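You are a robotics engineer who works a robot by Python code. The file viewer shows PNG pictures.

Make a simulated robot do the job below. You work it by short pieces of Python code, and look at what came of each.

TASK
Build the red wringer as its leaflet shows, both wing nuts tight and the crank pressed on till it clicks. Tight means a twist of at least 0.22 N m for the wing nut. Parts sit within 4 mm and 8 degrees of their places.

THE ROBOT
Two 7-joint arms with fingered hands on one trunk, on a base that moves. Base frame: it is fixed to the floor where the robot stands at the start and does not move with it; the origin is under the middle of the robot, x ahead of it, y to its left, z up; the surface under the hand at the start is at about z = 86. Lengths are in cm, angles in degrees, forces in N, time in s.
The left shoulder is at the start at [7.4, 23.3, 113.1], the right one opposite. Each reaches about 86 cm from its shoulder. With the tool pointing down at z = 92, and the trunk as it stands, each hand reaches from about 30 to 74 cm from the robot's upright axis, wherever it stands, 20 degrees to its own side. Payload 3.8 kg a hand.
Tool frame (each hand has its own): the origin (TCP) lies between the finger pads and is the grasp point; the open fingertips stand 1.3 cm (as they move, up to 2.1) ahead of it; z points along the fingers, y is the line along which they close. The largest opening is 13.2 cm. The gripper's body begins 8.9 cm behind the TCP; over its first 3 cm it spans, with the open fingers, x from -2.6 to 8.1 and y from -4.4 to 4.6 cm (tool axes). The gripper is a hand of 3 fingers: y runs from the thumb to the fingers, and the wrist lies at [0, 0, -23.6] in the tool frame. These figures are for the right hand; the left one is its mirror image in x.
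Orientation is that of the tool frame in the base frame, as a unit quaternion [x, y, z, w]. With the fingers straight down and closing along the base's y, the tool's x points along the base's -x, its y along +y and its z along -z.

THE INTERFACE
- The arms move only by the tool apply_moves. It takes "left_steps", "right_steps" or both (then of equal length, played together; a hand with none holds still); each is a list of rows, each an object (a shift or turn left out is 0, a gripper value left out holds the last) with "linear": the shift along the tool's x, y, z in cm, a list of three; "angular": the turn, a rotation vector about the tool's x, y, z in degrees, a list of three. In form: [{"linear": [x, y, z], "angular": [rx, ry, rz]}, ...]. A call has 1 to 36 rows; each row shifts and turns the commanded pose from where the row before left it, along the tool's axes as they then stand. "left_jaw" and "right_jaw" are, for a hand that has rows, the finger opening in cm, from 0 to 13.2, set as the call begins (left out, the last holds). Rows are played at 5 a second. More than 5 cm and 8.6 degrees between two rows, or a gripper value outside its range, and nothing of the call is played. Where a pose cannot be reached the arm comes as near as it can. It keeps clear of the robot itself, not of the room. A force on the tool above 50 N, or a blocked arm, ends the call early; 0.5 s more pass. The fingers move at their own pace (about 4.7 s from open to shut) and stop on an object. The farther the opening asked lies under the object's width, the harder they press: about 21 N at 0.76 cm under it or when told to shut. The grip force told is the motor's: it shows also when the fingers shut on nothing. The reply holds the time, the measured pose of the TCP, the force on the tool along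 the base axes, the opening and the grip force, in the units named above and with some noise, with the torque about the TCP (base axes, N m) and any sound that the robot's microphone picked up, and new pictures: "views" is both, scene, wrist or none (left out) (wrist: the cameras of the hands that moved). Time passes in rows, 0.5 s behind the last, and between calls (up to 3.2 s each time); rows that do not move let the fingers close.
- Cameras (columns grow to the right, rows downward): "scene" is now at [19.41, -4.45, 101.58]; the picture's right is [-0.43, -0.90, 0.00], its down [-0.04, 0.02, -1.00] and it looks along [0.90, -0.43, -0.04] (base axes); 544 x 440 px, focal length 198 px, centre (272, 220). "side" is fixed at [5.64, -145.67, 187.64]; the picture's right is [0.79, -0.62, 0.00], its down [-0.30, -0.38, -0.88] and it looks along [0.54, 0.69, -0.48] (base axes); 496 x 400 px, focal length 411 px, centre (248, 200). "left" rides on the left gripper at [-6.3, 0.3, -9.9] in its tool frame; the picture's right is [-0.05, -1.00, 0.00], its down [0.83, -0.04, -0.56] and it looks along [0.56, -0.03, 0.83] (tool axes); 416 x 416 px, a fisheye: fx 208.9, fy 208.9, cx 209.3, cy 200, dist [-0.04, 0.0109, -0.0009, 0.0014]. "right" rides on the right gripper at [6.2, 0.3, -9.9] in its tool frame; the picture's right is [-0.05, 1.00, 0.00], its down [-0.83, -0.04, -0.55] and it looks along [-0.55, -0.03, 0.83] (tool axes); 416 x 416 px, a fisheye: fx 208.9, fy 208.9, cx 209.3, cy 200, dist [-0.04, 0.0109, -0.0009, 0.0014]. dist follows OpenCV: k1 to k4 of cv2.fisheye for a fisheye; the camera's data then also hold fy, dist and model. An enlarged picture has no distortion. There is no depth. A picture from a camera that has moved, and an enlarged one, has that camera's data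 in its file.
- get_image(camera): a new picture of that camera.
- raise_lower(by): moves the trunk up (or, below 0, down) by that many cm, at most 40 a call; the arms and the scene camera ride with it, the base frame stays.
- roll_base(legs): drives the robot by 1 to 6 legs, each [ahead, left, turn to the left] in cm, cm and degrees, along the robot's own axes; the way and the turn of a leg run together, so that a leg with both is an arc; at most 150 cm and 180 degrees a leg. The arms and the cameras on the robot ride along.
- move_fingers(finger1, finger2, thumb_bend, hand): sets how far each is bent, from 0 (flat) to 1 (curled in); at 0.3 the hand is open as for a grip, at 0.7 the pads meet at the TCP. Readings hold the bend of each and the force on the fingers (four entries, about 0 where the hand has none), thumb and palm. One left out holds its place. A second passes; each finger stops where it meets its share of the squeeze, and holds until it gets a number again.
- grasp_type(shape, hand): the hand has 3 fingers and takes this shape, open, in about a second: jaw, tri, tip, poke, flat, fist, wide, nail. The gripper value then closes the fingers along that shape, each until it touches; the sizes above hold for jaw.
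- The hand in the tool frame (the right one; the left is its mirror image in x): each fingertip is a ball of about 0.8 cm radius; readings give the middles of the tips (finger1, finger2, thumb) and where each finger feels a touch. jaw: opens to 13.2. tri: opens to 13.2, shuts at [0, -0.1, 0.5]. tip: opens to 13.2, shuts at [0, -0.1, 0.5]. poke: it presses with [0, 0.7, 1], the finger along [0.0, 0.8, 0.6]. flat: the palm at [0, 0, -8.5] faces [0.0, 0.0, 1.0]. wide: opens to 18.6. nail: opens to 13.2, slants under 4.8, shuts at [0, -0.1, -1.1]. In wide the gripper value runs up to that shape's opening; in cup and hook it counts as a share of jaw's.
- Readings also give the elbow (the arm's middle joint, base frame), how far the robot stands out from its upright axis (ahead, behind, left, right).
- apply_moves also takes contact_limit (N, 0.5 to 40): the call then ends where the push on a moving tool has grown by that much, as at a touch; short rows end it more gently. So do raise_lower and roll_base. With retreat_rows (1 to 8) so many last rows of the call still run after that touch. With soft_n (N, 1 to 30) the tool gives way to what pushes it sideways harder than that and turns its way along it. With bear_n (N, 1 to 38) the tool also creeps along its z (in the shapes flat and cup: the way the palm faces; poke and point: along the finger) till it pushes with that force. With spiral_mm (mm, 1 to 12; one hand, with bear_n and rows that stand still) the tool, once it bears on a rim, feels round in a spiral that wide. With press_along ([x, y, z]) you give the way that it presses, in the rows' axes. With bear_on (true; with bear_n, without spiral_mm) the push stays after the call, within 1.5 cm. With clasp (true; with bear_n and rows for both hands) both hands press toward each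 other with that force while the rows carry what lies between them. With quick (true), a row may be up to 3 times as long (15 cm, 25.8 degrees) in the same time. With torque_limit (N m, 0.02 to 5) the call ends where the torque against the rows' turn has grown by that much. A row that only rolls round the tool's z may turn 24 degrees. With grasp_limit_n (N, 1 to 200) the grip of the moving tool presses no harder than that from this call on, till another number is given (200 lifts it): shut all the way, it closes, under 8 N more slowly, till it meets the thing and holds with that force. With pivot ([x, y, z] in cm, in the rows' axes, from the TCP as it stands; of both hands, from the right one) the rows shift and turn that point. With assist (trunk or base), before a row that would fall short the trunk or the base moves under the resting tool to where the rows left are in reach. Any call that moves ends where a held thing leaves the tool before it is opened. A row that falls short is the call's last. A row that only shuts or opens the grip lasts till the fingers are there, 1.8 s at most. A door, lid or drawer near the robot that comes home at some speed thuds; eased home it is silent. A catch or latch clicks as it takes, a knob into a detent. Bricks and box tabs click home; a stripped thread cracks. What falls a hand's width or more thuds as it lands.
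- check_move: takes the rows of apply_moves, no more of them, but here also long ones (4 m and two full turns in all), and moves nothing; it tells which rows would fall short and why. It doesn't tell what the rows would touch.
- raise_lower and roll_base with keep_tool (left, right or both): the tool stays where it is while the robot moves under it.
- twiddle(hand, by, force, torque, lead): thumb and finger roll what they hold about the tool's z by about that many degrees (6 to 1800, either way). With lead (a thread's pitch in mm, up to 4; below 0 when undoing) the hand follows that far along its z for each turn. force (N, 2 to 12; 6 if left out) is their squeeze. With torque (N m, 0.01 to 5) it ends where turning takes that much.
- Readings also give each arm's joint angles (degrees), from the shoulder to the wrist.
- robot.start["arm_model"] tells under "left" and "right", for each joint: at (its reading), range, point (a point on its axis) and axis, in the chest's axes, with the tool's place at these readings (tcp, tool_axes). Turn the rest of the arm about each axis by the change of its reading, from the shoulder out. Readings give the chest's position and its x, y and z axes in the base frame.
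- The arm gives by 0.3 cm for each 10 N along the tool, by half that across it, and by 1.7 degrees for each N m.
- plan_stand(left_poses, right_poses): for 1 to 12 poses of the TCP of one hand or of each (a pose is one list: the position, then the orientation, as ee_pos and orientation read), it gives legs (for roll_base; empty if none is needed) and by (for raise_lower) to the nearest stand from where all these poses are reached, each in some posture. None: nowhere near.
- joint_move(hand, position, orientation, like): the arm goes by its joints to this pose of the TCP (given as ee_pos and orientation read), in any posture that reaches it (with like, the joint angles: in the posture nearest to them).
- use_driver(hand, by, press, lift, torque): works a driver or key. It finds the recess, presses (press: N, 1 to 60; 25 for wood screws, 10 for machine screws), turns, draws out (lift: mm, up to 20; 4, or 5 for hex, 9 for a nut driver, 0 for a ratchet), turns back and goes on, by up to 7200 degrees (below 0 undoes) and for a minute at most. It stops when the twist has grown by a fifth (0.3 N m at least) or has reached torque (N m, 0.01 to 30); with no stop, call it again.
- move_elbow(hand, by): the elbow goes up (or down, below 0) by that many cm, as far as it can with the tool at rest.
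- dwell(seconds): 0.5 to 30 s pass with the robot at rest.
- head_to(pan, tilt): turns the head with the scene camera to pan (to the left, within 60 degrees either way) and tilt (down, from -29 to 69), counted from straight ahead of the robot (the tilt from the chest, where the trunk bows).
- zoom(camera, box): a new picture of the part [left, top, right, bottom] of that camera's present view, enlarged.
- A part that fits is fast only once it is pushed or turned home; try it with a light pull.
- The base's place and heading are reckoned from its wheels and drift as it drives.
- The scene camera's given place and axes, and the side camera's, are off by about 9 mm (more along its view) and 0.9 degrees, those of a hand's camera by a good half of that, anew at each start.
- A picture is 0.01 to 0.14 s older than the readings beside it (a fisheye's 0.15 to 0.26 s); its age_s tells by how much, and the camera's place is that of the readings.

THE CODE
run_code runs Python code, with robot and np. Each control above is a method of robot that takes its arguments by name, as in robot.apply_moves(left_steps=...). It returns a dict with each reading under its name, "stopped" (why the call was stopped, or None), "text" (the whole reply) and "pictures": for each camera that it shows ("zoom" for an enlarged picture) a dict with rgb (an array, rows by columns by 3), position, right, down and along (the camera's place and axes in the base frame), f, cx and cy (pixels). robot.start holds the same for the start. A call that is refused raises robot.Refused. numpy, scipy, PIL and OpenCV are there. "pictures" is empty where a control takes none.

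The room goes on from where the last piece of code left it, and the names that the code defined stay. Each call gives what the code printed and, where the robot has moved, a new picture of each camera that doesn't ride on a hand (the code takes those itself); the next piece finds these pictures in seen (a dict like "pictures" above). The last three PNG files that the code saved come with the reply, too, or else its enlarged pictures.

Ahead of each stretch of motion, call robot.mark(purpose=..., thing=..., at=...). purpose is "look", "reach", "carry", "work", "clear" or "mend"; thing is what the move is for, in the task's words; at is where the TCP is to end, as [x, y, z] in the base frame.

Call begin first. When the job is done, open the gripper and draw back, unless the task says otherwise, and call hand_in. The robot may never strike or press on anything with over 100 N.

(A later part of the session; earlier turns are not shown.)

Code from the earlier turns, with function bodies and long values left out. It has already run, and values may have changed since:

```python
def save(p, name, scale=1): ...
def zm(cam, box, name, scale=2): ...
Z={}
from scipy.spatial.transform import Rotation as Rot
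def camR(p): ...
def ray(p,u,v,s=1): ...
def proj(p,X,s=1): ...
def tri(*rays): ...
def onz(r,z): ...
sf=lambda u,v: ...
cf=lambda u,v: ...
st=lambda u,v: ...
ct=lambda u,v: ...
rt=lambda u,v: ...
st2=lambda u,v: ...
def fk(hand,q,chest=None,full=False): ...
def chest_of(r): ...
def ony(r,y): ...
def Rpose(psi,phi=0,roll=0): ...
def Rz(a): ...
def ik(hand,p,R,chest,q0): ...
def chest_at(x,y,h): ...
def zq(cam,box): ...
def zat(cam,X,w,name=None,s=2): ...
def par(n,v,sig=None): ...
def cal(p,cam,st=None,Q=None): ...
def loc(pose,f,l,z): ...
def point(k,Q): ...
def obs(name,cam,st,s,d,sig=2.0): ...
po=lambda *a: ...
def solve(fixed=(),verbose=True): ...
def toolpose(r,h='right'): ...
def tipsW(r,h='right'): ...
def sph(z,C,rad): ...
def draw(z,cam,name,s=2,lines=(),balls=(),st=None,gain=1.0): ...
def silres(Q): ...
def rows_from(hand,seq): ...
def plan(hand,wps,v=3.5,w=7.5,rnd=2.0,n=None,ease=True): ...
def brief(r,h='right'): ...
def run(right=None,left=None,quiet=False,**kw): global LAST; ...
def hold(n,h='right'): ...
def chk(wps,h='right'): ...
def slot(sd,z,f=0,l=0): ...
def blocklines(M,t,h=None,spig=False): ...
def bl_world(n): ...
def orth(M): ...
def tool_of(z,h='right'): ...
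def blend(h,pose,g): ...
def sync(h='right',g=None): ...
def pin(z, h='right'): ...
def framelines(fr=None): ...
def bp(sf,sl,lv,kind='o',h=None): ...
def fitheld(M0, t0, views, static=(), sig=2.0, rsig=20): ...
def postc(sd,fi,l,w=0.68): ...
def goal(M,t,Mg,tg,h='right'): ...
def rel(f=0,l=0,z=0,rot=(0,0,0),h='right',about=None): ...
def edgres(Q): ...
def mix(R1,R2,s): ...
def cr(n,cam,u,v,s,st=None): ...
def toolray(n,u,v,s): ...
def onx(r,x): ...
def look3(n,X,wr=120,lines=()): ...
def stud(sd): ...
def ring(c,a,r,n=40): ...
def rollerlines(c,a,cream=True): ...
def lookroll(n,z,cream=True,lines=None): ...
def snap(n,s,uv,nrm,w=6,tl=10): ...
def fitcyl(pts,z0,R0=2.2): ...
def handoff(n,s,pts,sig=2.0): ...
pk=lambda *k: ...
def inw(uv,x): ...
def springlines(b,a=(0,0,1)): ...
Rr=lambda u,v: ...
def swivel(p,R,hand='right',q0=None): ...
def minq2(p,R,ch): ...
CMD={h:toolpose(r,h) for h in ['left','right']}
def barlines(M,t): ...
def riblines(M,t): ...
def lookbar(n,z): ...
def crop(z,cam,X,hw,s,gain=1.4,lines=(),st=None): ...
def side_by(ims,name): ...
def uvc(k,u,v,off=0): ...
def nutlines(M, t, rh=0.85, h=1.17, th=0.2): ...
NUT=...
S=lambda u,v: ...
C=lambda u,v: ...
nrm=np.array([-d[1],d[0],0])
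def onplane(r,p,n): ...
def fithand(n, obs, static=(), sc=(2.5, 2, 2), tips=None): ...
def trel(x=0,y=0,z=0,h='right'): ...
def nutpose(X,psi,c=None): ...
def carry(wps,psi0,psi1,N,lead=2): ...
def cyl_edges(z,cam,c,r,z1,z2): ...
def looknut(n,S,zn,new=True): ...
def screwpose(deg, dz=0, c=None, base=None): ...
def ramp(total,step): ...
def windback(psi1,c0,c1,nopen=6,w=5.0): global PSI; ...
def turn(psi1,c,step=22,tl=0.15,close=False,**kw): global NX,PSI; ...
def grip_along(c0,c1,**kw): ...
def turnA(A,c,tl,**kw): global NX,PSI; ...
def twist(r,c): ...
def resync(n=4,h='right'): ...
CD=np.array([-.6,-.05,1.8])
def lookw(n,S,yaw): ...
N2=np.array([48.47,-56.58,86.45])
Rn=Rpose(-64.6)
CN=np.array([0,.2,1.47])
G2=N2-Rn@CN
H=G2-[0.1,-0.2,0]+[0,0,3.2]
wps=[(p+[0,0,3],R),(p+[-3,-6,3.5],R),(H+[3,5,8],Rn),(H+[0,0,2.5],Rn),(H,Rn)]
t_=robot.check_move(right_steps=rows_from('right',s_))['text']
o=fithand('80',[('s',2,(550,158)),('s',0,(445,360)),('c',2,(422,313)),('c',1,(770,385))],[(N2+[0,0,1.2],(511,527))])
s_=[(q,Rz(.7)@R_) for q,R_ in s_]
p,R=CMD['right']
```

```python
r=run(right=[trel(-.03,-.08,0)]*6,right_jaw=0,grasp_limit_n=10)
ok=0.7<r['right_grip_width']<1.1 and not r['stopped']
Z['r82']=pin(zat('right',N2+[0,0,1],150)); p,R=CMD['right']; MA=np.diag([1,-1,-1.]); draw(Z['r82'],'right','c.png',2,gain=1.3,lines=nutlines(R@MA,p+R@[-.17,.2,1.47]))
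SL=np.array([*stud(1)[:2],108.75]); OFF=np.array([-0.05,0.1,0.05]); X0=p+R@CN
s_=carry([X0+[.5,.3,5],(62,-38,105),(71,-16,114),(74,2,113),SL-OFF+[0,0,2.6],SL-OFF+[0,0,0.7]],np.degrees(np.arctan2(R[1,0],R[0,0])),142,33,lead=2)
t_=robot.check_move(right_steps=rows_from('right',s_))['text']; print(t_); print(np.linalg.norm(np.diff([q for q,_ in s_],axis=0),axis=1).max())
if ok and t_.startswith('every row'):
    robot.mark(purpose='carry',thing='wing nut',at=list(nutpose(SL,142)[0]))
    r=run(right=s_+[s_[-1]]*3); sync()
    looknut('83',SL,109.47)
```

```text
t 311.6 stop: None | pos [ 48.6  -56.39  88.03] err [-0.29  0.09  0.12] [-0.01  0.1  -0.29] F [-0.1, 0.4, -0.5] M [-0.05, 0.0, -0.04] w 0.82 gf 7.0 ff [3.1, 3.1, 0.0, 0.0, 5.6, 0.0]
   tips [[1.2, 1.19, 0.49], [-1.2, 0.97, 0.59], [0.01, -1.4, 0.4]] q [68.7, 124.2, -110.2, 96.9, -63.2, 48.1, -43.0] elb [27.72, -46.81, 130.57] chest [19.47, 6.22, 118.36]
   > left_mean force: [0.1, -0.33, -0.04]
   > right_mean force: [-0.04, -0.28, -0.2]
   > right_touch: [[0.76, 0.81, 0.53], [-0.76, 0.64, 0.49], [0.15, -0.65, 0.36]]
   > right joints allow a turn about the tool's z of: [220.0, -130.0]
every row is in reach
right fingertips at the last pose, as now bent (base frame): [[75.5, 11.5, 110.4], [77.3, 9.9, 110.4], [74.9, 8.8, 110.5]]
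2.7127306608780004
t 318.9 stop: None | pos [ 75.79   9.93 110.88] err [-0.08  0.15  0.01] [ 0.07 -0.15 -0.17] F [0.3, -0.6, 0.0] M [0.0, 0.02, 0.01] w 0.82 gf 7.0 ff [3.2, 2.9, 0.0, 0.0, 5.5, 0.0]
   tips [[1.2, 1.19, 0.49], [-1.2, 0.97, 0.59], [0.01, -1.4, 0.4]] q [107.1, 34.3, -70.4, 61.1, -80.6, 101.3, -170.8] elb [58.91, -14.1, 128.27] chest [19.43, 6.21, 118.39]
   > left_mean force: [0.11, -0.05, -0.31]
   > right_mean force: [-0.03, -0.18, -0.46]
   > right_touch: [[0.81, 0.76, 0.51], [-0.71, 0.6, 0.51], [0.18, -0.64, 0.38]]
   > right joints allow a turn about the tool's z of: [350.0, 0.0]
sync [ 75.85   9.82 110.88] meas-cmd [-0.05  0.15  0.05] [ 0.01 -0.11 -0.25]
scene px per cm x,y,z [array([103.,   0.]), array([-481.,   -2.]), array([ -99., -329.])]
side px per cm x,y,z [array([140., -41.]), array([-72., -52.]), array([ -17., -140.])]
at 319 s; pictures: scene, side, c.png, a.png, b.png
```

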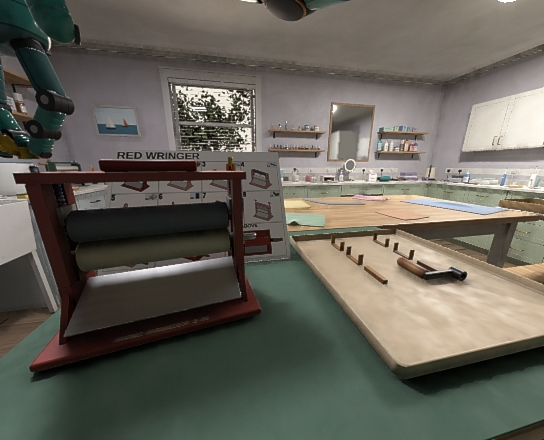

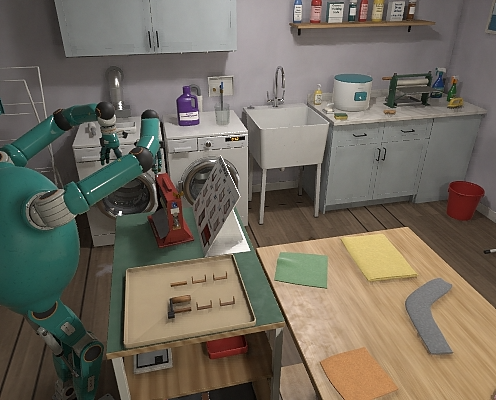

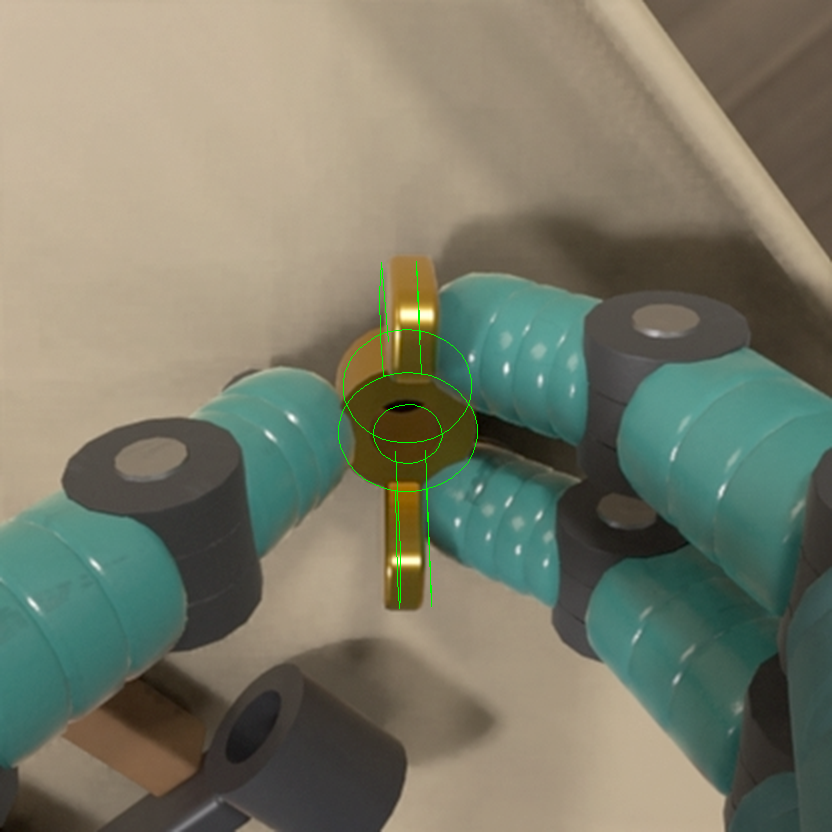

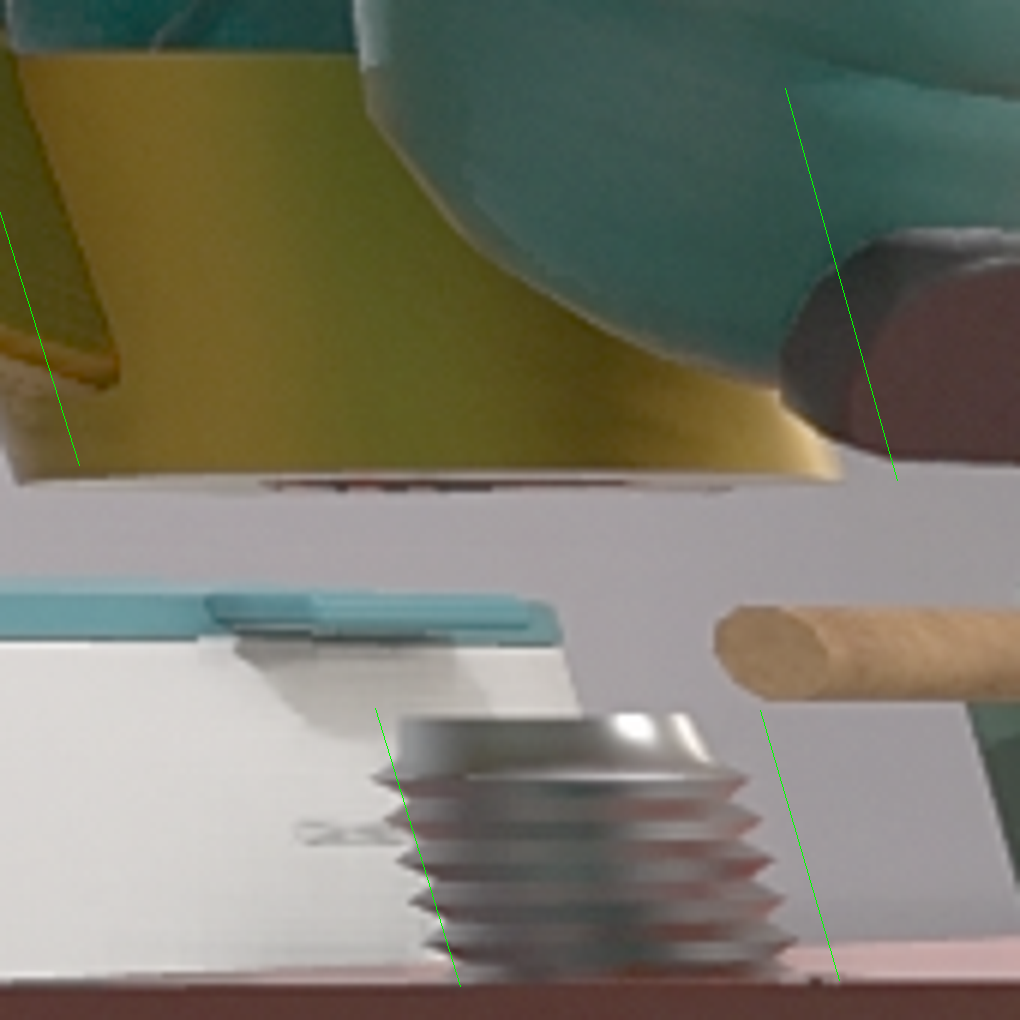

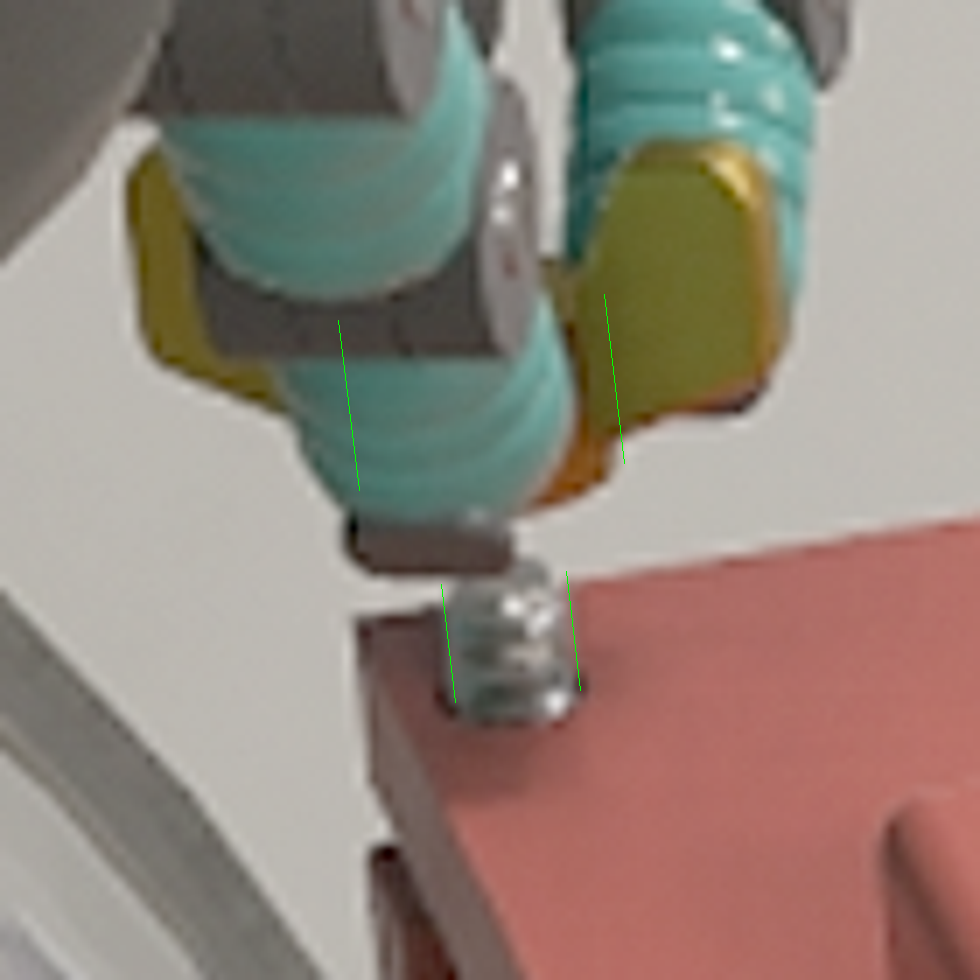

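```python
CN=np.array([0,.17,1.47]); p,R=CMD['right']; X=p+R@CN
def mk(k,z):
    R2=Rz(-2*k)@R@Rot.from_rotvec([np.radians(-2.1*k),0,0]).as_matrix()
    return (X+np.array([.015*k,-.067*k,-z])-R2@CN,R2)
zs=(.2,.42,.6,.72,.81,.88,.95,1.02,1.09,1.16,1.23,1.3)
s_=[mk(min(1,.5*(i+1)),z) for i,z in enumerate(zs)]
r=run(right=s_,contact_limit=2.0)
def looknut2(n,S,zn):
    Z['c'+n]=zat('scene',S+[0,0,.6],91); Z['s'+n]=zat('side',S+[0,0,.6],50)
    a,k1=crop(Z['c'+n],'scene',S+[0,0,.2],125,4,gain=1.7,lines=cyl_edges(Z['c'+n],'scene',S,.84,zn,zn+1.2)+cyl_edges(Z['c'+n],'scene',S,.4,107.9,108.75)); a.save('a.png')
    b,k2=crop(Z['s'+n],'side',S+[0,0,.6],70,5,gain=1.7,lines=cyl_edges(Z['s'+n],'side',S,.84,zn,zn+1.2)); b.save('b.png')
looknut2('84',SL,108.45)
```

```text
t 321.1 stop: stopped in row 8 (right hand): the force on the tool changed by as much as was asked; the commanded pose now lies on the row's line, as far along as the tool got | pos [ 75.64   9.76 109.93] err [0. 0. 0.] [0. 0. 0.] F [-0.3, -0.5, -0.4] M [0.02, 0.0, 0.02] w 0.83 gf 7.1 ff [3.3, 3.1, 0.0, 0.0, 5.5, 0.0]
   tips [[1.2, 1.19, 0.49], [-1.2, 0.97, 0.59], [0.01, -1.4, 0.4]] q [105.5, 36.2, -70.1, 65.3, -81.2, 98.7, -167.4] elb [59.51, -15.75, 127.46] chest [19.44, 6.22, 118.39]
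   > right_touch: [[0.8, 0.83, 0.53], [-0.65, 0.6, 0.48], [0.23, -0.61, 0.45]]
   > right joints allow a turn about the tool's z of: [340.0, 0.0]
   > stopped in row 8 (right hand): the force on the tool changed by as much as was asked; the commanded pose now lies on the row's line, as far along as the tool got
at 321 s; pictures: scene, side, a.png, b.png
```

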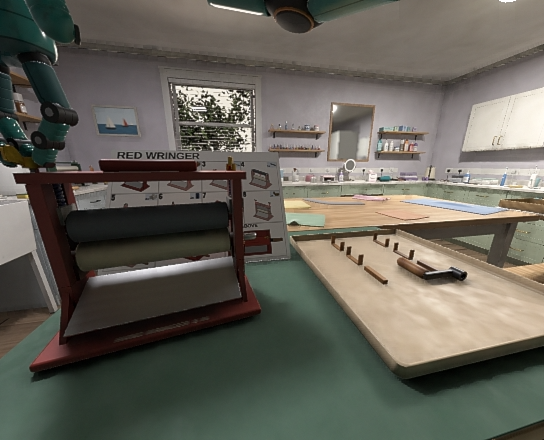

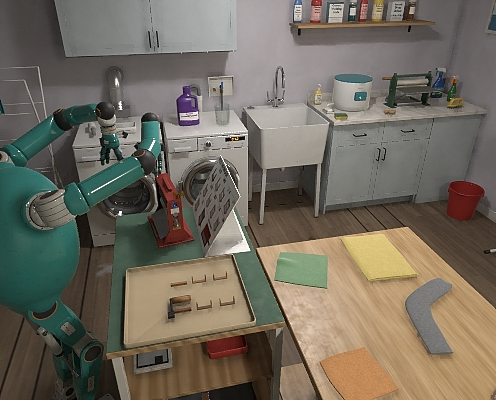

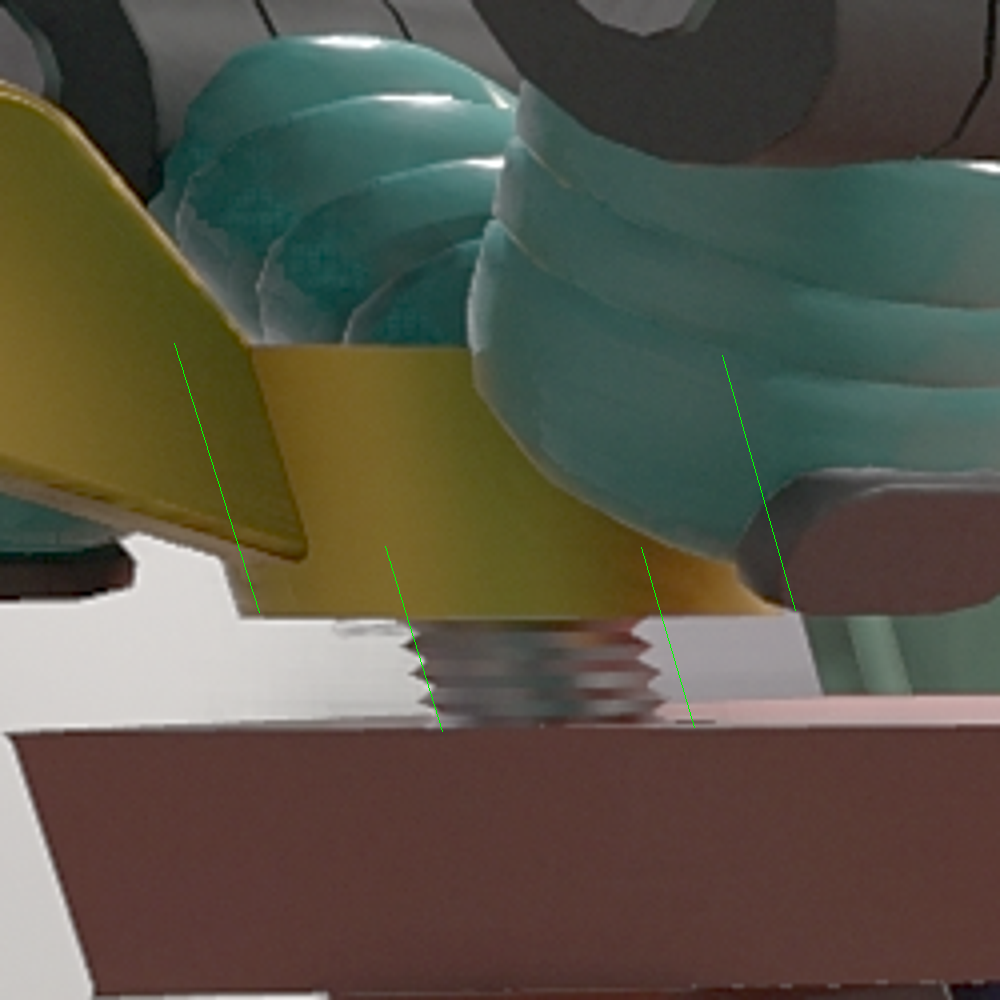

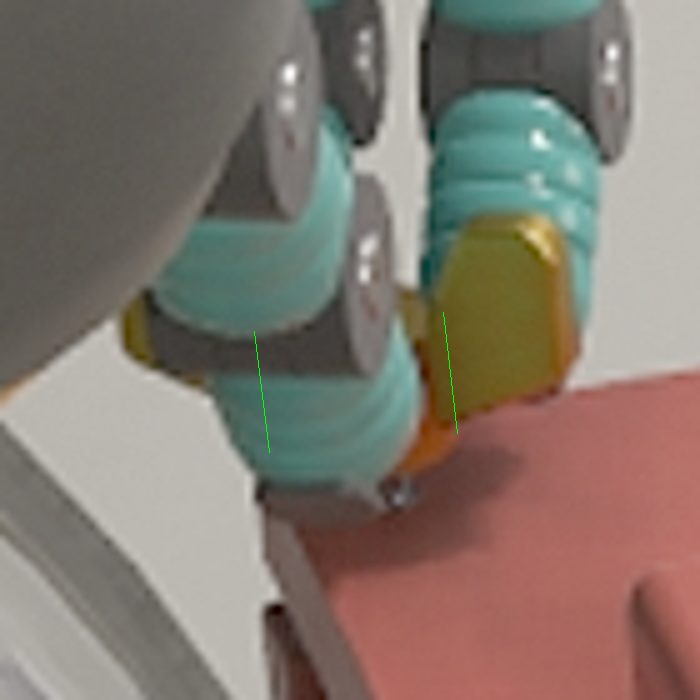

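```python
CMD['right']=mk(1,0.96); p,R=CMD['right']; PSI=np.degrees(np.arctan2(R[1,0],R[0,0])); print(PSI)
robot.mark(purpose='work',thing='wing nut',at=list(p))
A=ramp(335,15)
s_=[screwpose(a,a/360*.125+min(.08,.04*(i+1))) for i,a in enumerate(A)]
r=run(right=s_,quick=True,torque_limit=0.15)
if not r['stopped']: PSI-=335
looknut2('85',SL,108.32)
p,R=CMD['right']; NX=p+R@CN
Z['r85']=pin(zat('right',SL+[0,0,1],170)); draw(Z['r85'],'right','c.png',2,gain=1.3,lines=nutlines(Rz(PSI),p+R@(CN+[-.17,0,0])))
```

```text
139.93680439258088
t 326.3 stop: None | pos [ 75.78   9.7  109.74] err [-0.13  0.03  0.02] [-0.06 -0.14 -0.57] F [-0.6, 1.3, 3.1] M [0.01, -0.03, 0.01] w 0.87 gf 10.4 ff [5.4, 5.7, 0.0, 0.1, 9.5, 0.1]
   tips [[1.19, 1.12, 0.35], [-1.2, 0.97, 0.59], [0.01, -1.4, 0.4]] q [116.0, 37.8, -91.9, 64.7, -63.9, 87.3, 164.0] elb [57.78, -15.12, 132.21] chest [19.44, 6.31, 118.32]
   > right_touch: [[0.82, 0.84, 0.35], [-0.97, 0.58, 0.54], [0.13, -0.63, 0.39]]
   > right joints allow a turn about the tool's z of: [10.0, -340.0]
at 326 s; pictures: scene, side, a.png, b.png, c.png
```

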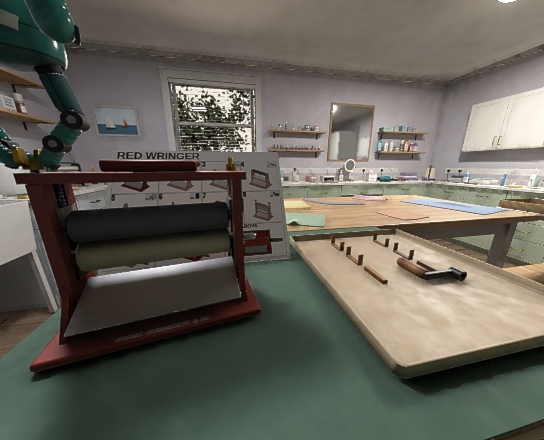

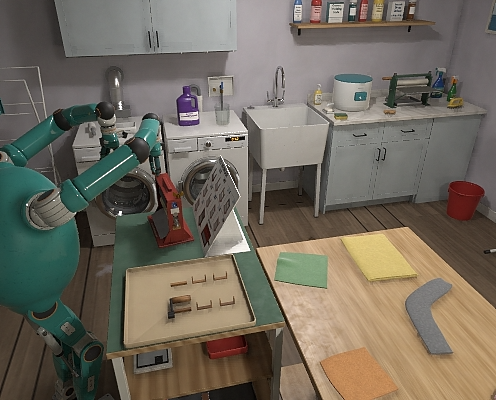

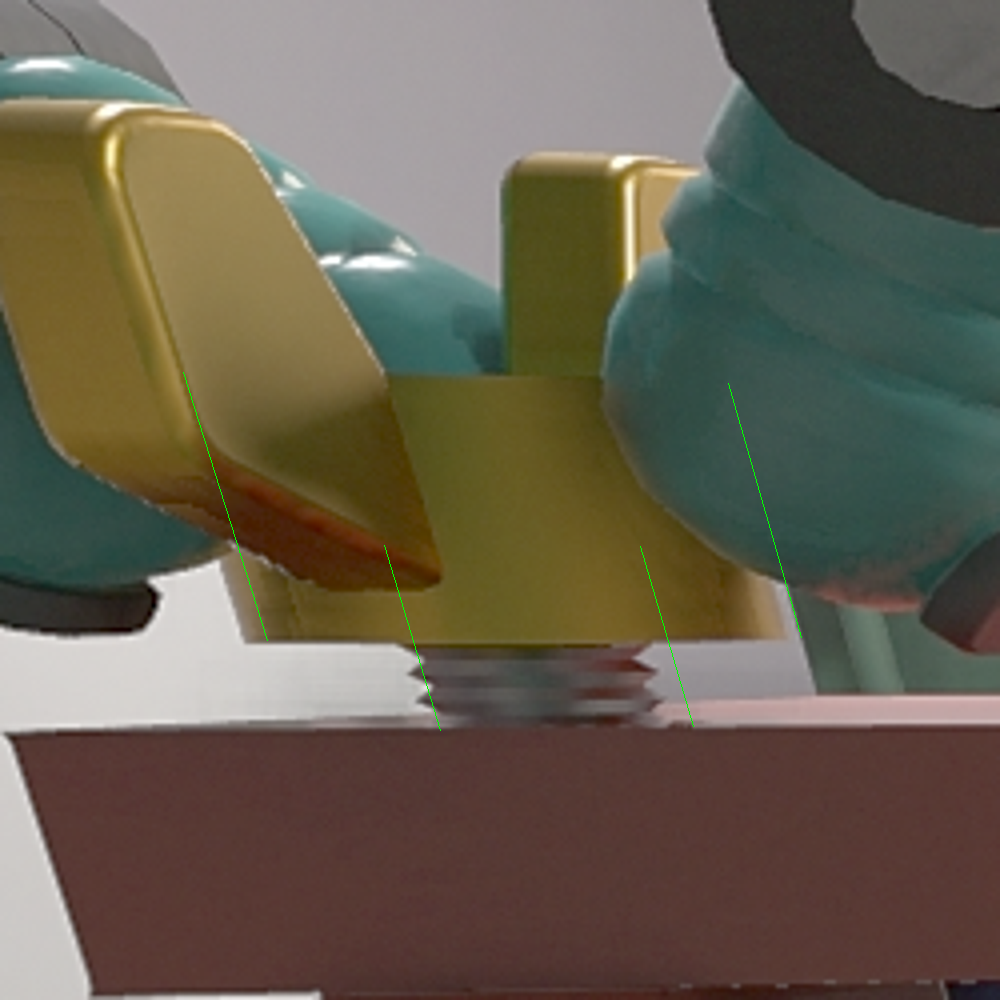

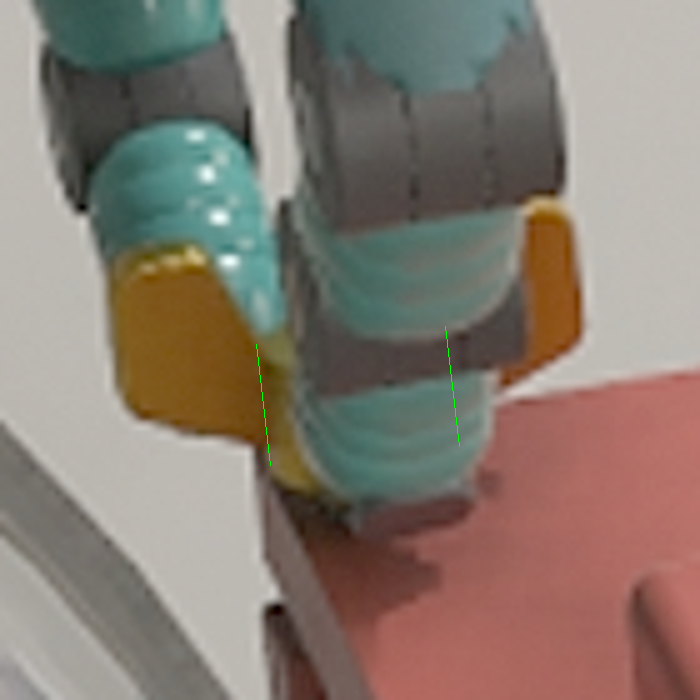

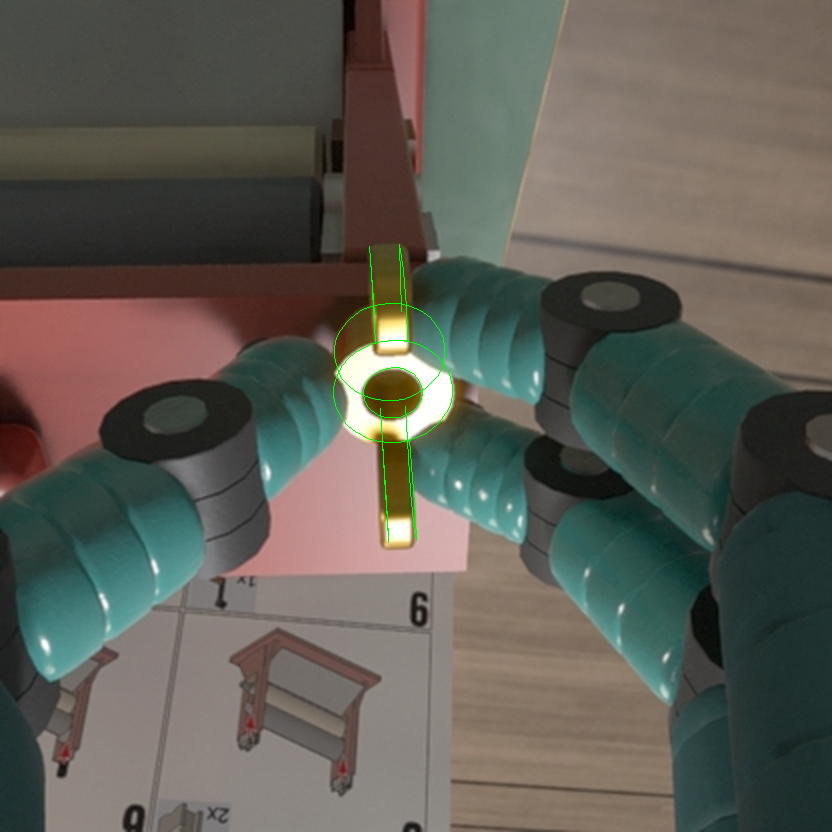

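```python
NX=NX+[-.01,.02,.08]
def close_to(c0,c1,jaw,n=5,**kw):
    return run(right=[nutpose(NX,PSI,c0+(c1-c0)*min(1,(i+1)/3)) for i in range(n)],right_jaw=jaw,**kw)
def wingpic(n,yaw,c,name='c.png'):
    p,R=CMD['right']; Z['r'+n]=pin(zat('right',NX+[0,0,1.5],150)); draw(Z['r'+n],'right',name,2,gain=1.3,lines=nutlines(Rz(yaw),p+R@(c+[-.17,0,0])))
r=windback(125,CN,CD,nopen=7)
if not r['stopped']: r=close_to(np.array([0,.2,1.8]),CD,1.5)
if not r['stopped']: r=turn(-198,CD,step=20)
looknut2('86',SL,108.2); wingpic('86',PSI+36,CD)
```

```text
t 332.7 stop: None | pos [ 75.49  10.35 109.97] err [-0.17 -0.07 -0.17] [-0.11 -0.2  -0.18] F [-2.2, -0.9, 0.2] M [-0.04, -0.03, -0.01] w 1.98 gf 7.1 ff [0.0, 1.1, 0.0, 0.0, 2.5, 0.0]
   tips [[1.19, 1.69, 0.41], [-1.2, 1.5, 0.4], [0.03, -1.55, 0.29]] q [106.4, 33.7, -70.4, 61.9, -81.2, 100.5, -152.9] elb [59.16, -14.0, 127.5] chest [19.43, 6.38, 118.27]
   > left_mean force: [-0.48, 0.19, 0.01]
   > right_mean force: [-0.34, -0.77, -0.15]
   > right_touch: [-, [-1.46, 0.92, 0.44], [0.28, -1.05, 0.35]]
   > right joints allow a turn about the tool's z of: [330.0, -20.0]
t 336.7 stop: None | pos [ 75.33  10.21 109.89] err [-0.08  0.07 -0.14] [ 0.19 -0.26 -0.19] F [-1.1, 0.0, -0.5] M [-0.01, 0.04, 0.04] w 1.46 gf 0.5 ff [0.1, 1.2, 0.0, 0.0, 1.5, 0.0]
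   tips [[1.22, 1.63, 0.44], [-1.18, 1.5, 0.52], [-0.03, -1.68, 0.51]] q [116.8, 35.9, -92.7, 63.1, -63.2, 88.9, 166.8] elb [57.67, -13.79, 132.7] chest [19.36, 6.23, 118.3]
   > right_touch: [-, [-1.51, 0.9, 0.44], [0.38, -0.92, 0.51]]
   > right joints allow a turn about the tool's z of: [10.0, -340.0]
turned 323.0 psi -198.0
at 337 s; pictures: scene, side, a.png, b.png, c.png
```

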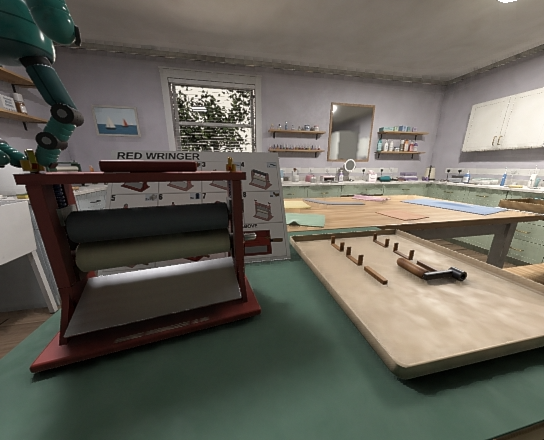

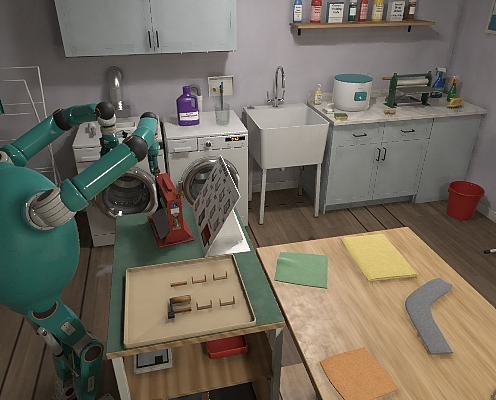

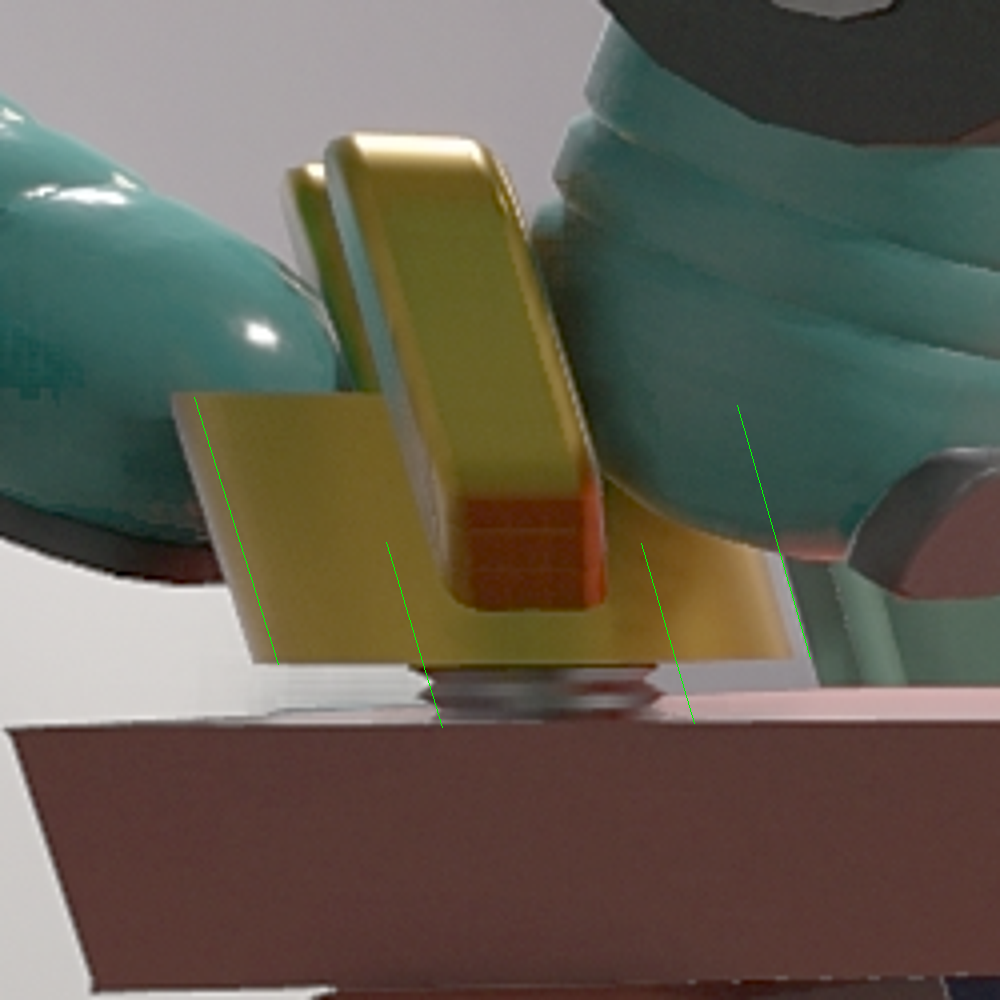

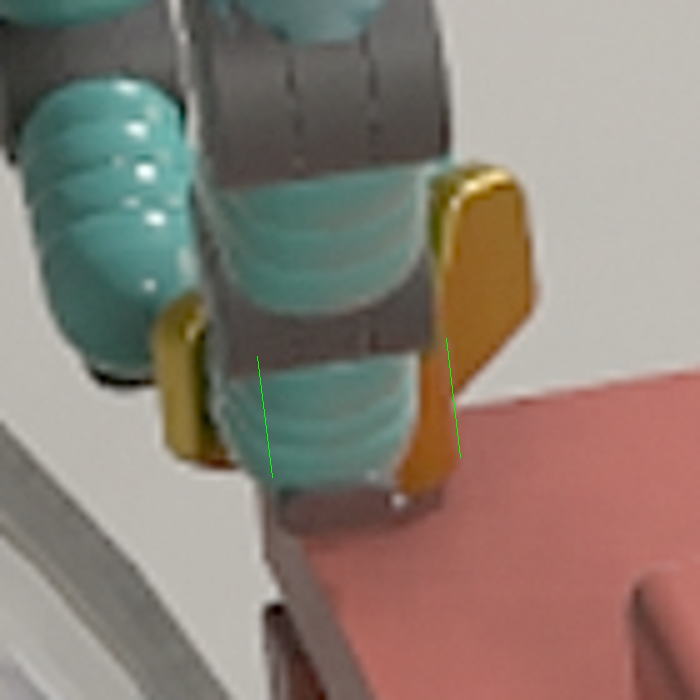

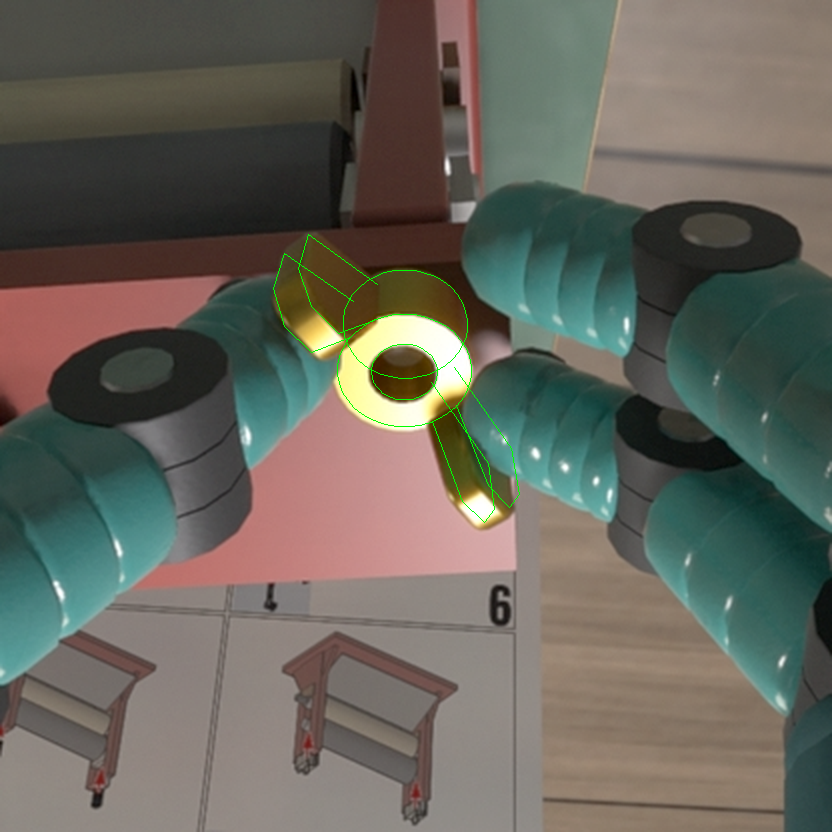

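```python
CL=np.array([0,.86,1.53]); NX=NX+[-.02,-.01,0]
r=windback(106.5,CD,CL,nopen=6)
if not r['stopped']: r=close_to(np.array([0,.2,1.53]),CL,0)
if not r['stopped'] and r['right_grip_width']>1.7: r=turn(-198,CL,step=19)
looknut2('87',SL,108.1); wingpic('87',PSI+93,CL)
```

```text
t 343.9 stop: None | pos [ 75.09   9.64 109.56] err [-0.03 -0.01 -0.2 ] [ 0.12 -0.23 -0.4 ] F [2.2, 0.4, -0.3] M [0.0, -0.02, -0.02] w 2.1 gf 0.0 ff [0.6, 1.1, 0.0, 0.0, 0.5, 0.1]
   tips [[1.22, 2.0, 0.49], [-1.16, 1.57, 0.55], [-0.06, -2.08, 0.35]] q [105.0, 35.5, -69.8, 65.3, -81.3, 100.3, -133.1] elb [59.41, -15.34, 127.37] chest [19.4, 6.23, 118.3]
   > left_mean force: [0.13, -0.31, 0.11]
   > right_mean force: [0.11, 0.16, 0.38]
   > right_touch: [[0.65, 1.63, 0.39], [-0.45, 1.33, 0.61], [-0.02, -1.29, 0.41]]
   > right joints allow a turn about the tool's z of: [310.0, -40.0]
t 347.9 stop: None | pos [ 75.74   9.16 109.44] err [ 0.06  0.08 -0.21] [-0.05 -0.34 -0.19] F [2.2, 1.1, 0.4] M [-0.01, -0.03, 0.04] w 1.94 gf 9.9 ff [4.4, 7.2, 0.0, 0.1, 8.0, 0.0]
   tips [[1.18, 1.89, 0.4], [-1.21, 1.08, 0.59], [-0.01, -2.01, 0.29]] q [115.8, 37.5, -91.9, 64.6, -64.8, 88.8, 166.8] elb [57.73, -15.0, 132.35] chest [19.54, 6.41, 118.26]
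   > right_touch: [[0.67, 1.65, 0.33], [-0.66, 0.96, 0.55], [-0.06, -1.23, 0.31]]
   > right joints allow a turn about the tool's z of: [10.0, -340.0]
turned 304.5 psi -198.0
at 348 s; pictures: scene, side, a.png, b.png, c.png
```

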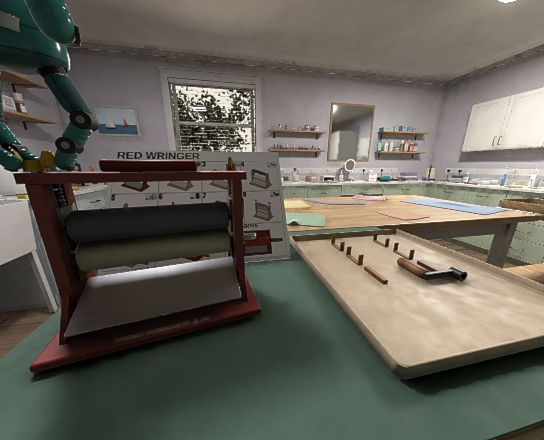

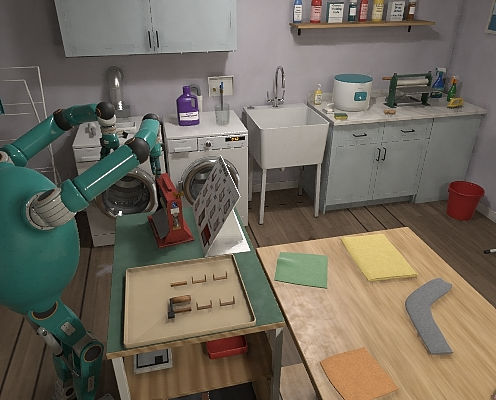

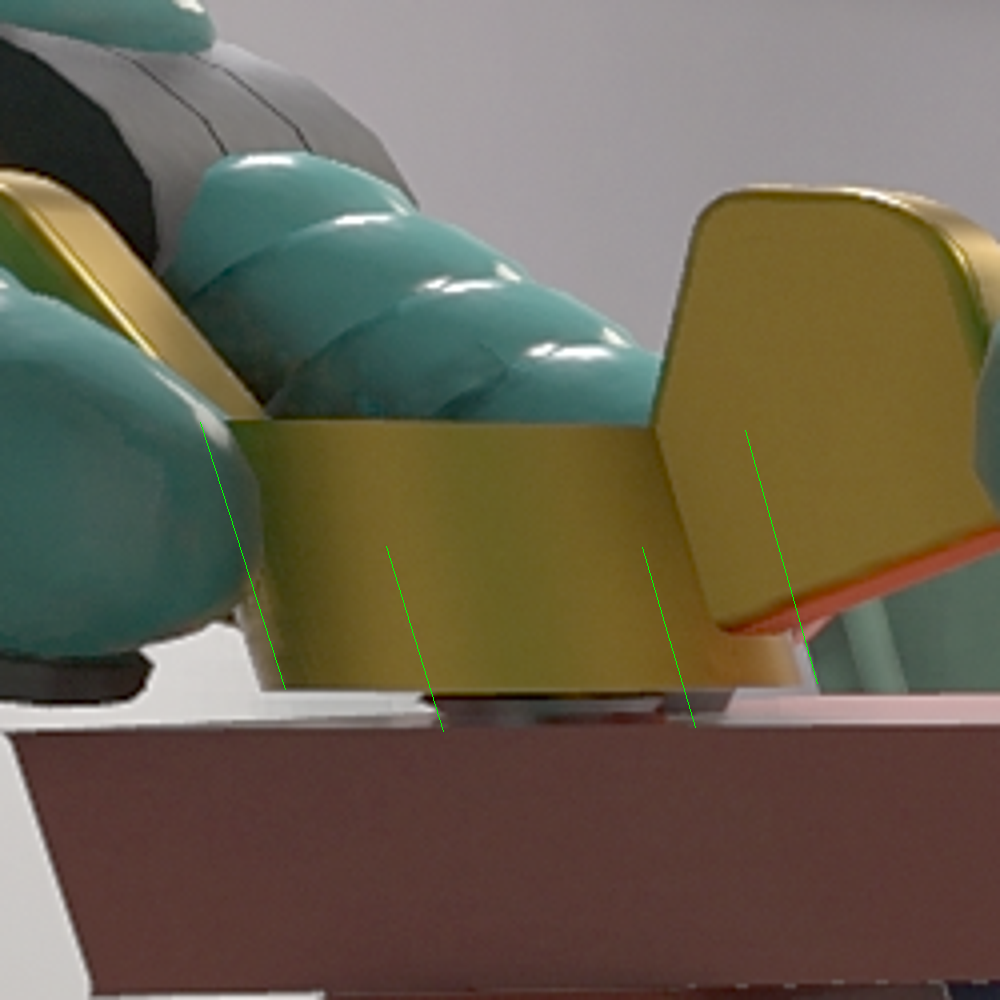

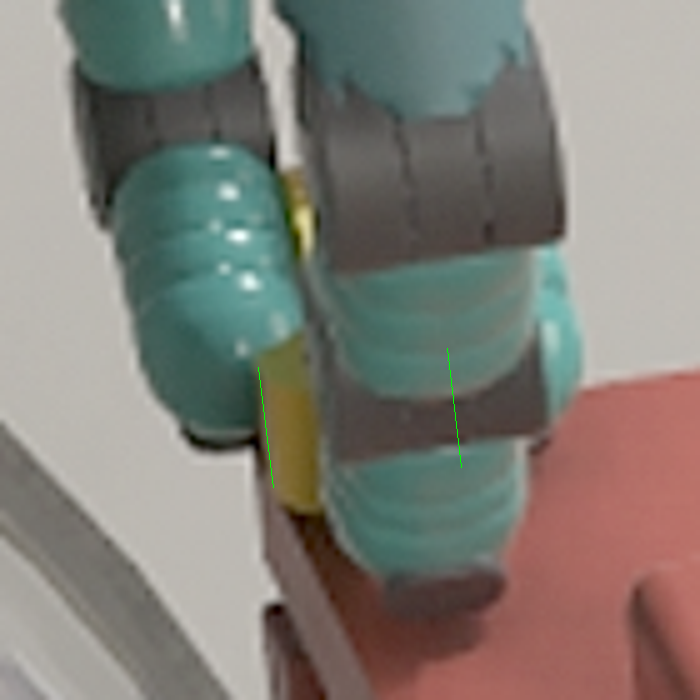

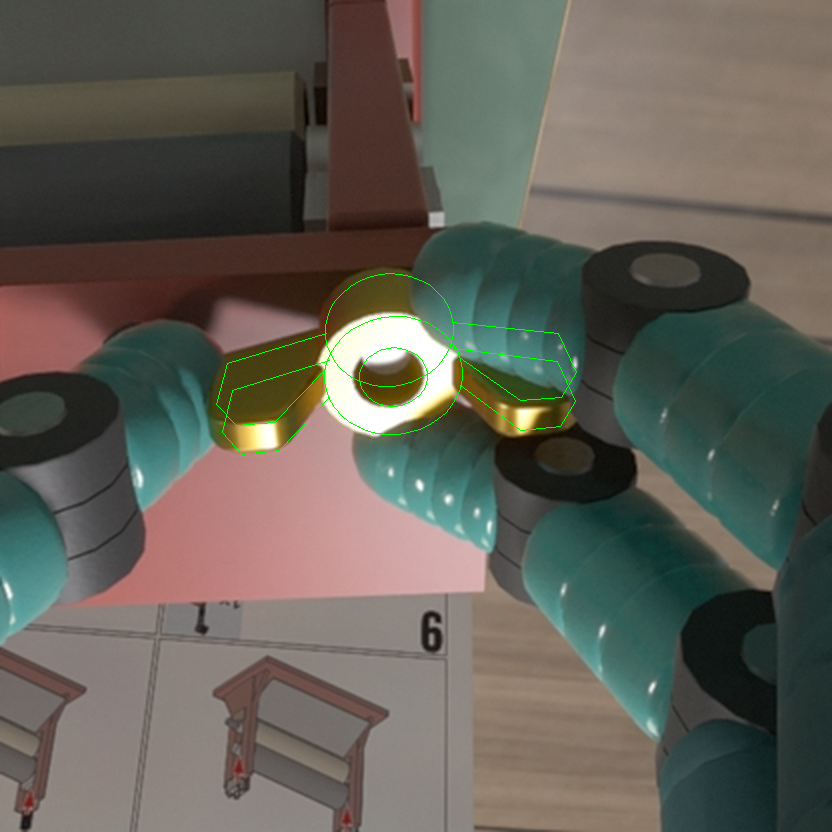

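```python
NX=NX+[.04,.02,.1]; CA=np.array([0,.2,1.58])
r=windback(73.5,CL-[0,0,.1],CA,nopen=6)
if not r['stopped']: r=run(right=hold(1),right_jaw=0)
if not r['stopped'] and r['right_grip_width']>0.6: r=turn(-198,CA,step=22)
looknut2('88',SL,108.0); wingpic('88',PSI+3,CA)
```

```text
t 355.8 stop: None | pos [ 75.71  10.04 109.55] err [-0.08  0.07 -0.25] [-0.16  0.02 -0.24] F [0.0, -0.7, 0.5] M [0.02, 0.04, 0.01] w 0.72 gf 8.0 ff [2.3, 4.0, 0.1, 0.0, 6.4, 0.0]
   tips [[1.25, 1.14, 0.44], [-1.22, 1.09, 0.55], [-0.02, -1.38, 0.43]] q [106.1, 34.1, -71.3, 61.9, -80.7, 100.1, -101.9] elb [59.06, -13.99, 127.63] chest [19.5, 6.39, 118.26]
   > left_mean force: [0.16, -0.08, -0.04]
   > right_mean force: [0.01, -0.2, 0.09]
   > right_touch: [[0.67, 0.76, 0.51], [-0.77, 0.6, 0.65], [0.01, -0.72, 0.46]]
   > right joints allow a turn about the tool's z of: [280.0, -70.0]
t 359.0 stop: None | pos [ 75.77   9.82 109.58] err [-0.15  0.1  -0.13] [-0.1   0.13 -0.06] F [-0.2, 0.2, -0.2] M [0.01, 0.0, 0.04] w 0.79 gf 6.7 ff [2.7, 5.3, 0.0, 0.0, 6.6, 0.1]
   tips [[1.25, 1.14, 0.44], [-1.2, 1.03, 0.49], [-0.02, -1.38, 0.43]] q [115.8, 35.8, -91.9, 62.1, -64.3, 89.5, 166.0] elb [57.93, -13.91, 132.2] chest [19.44, 6.44, 118.31]
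   > right_touch: [[0.75, 0.68, 0.51], [-0.93, 0.53, 0.5], [0.09, -0.66, 0.48]]
   > right joints allow a turn about the tool's z of: [10.0, -340.0]
turned 271.5 psi -198.0
at 359 s; pictures: scene, side, a.png, b.png, c.png
```

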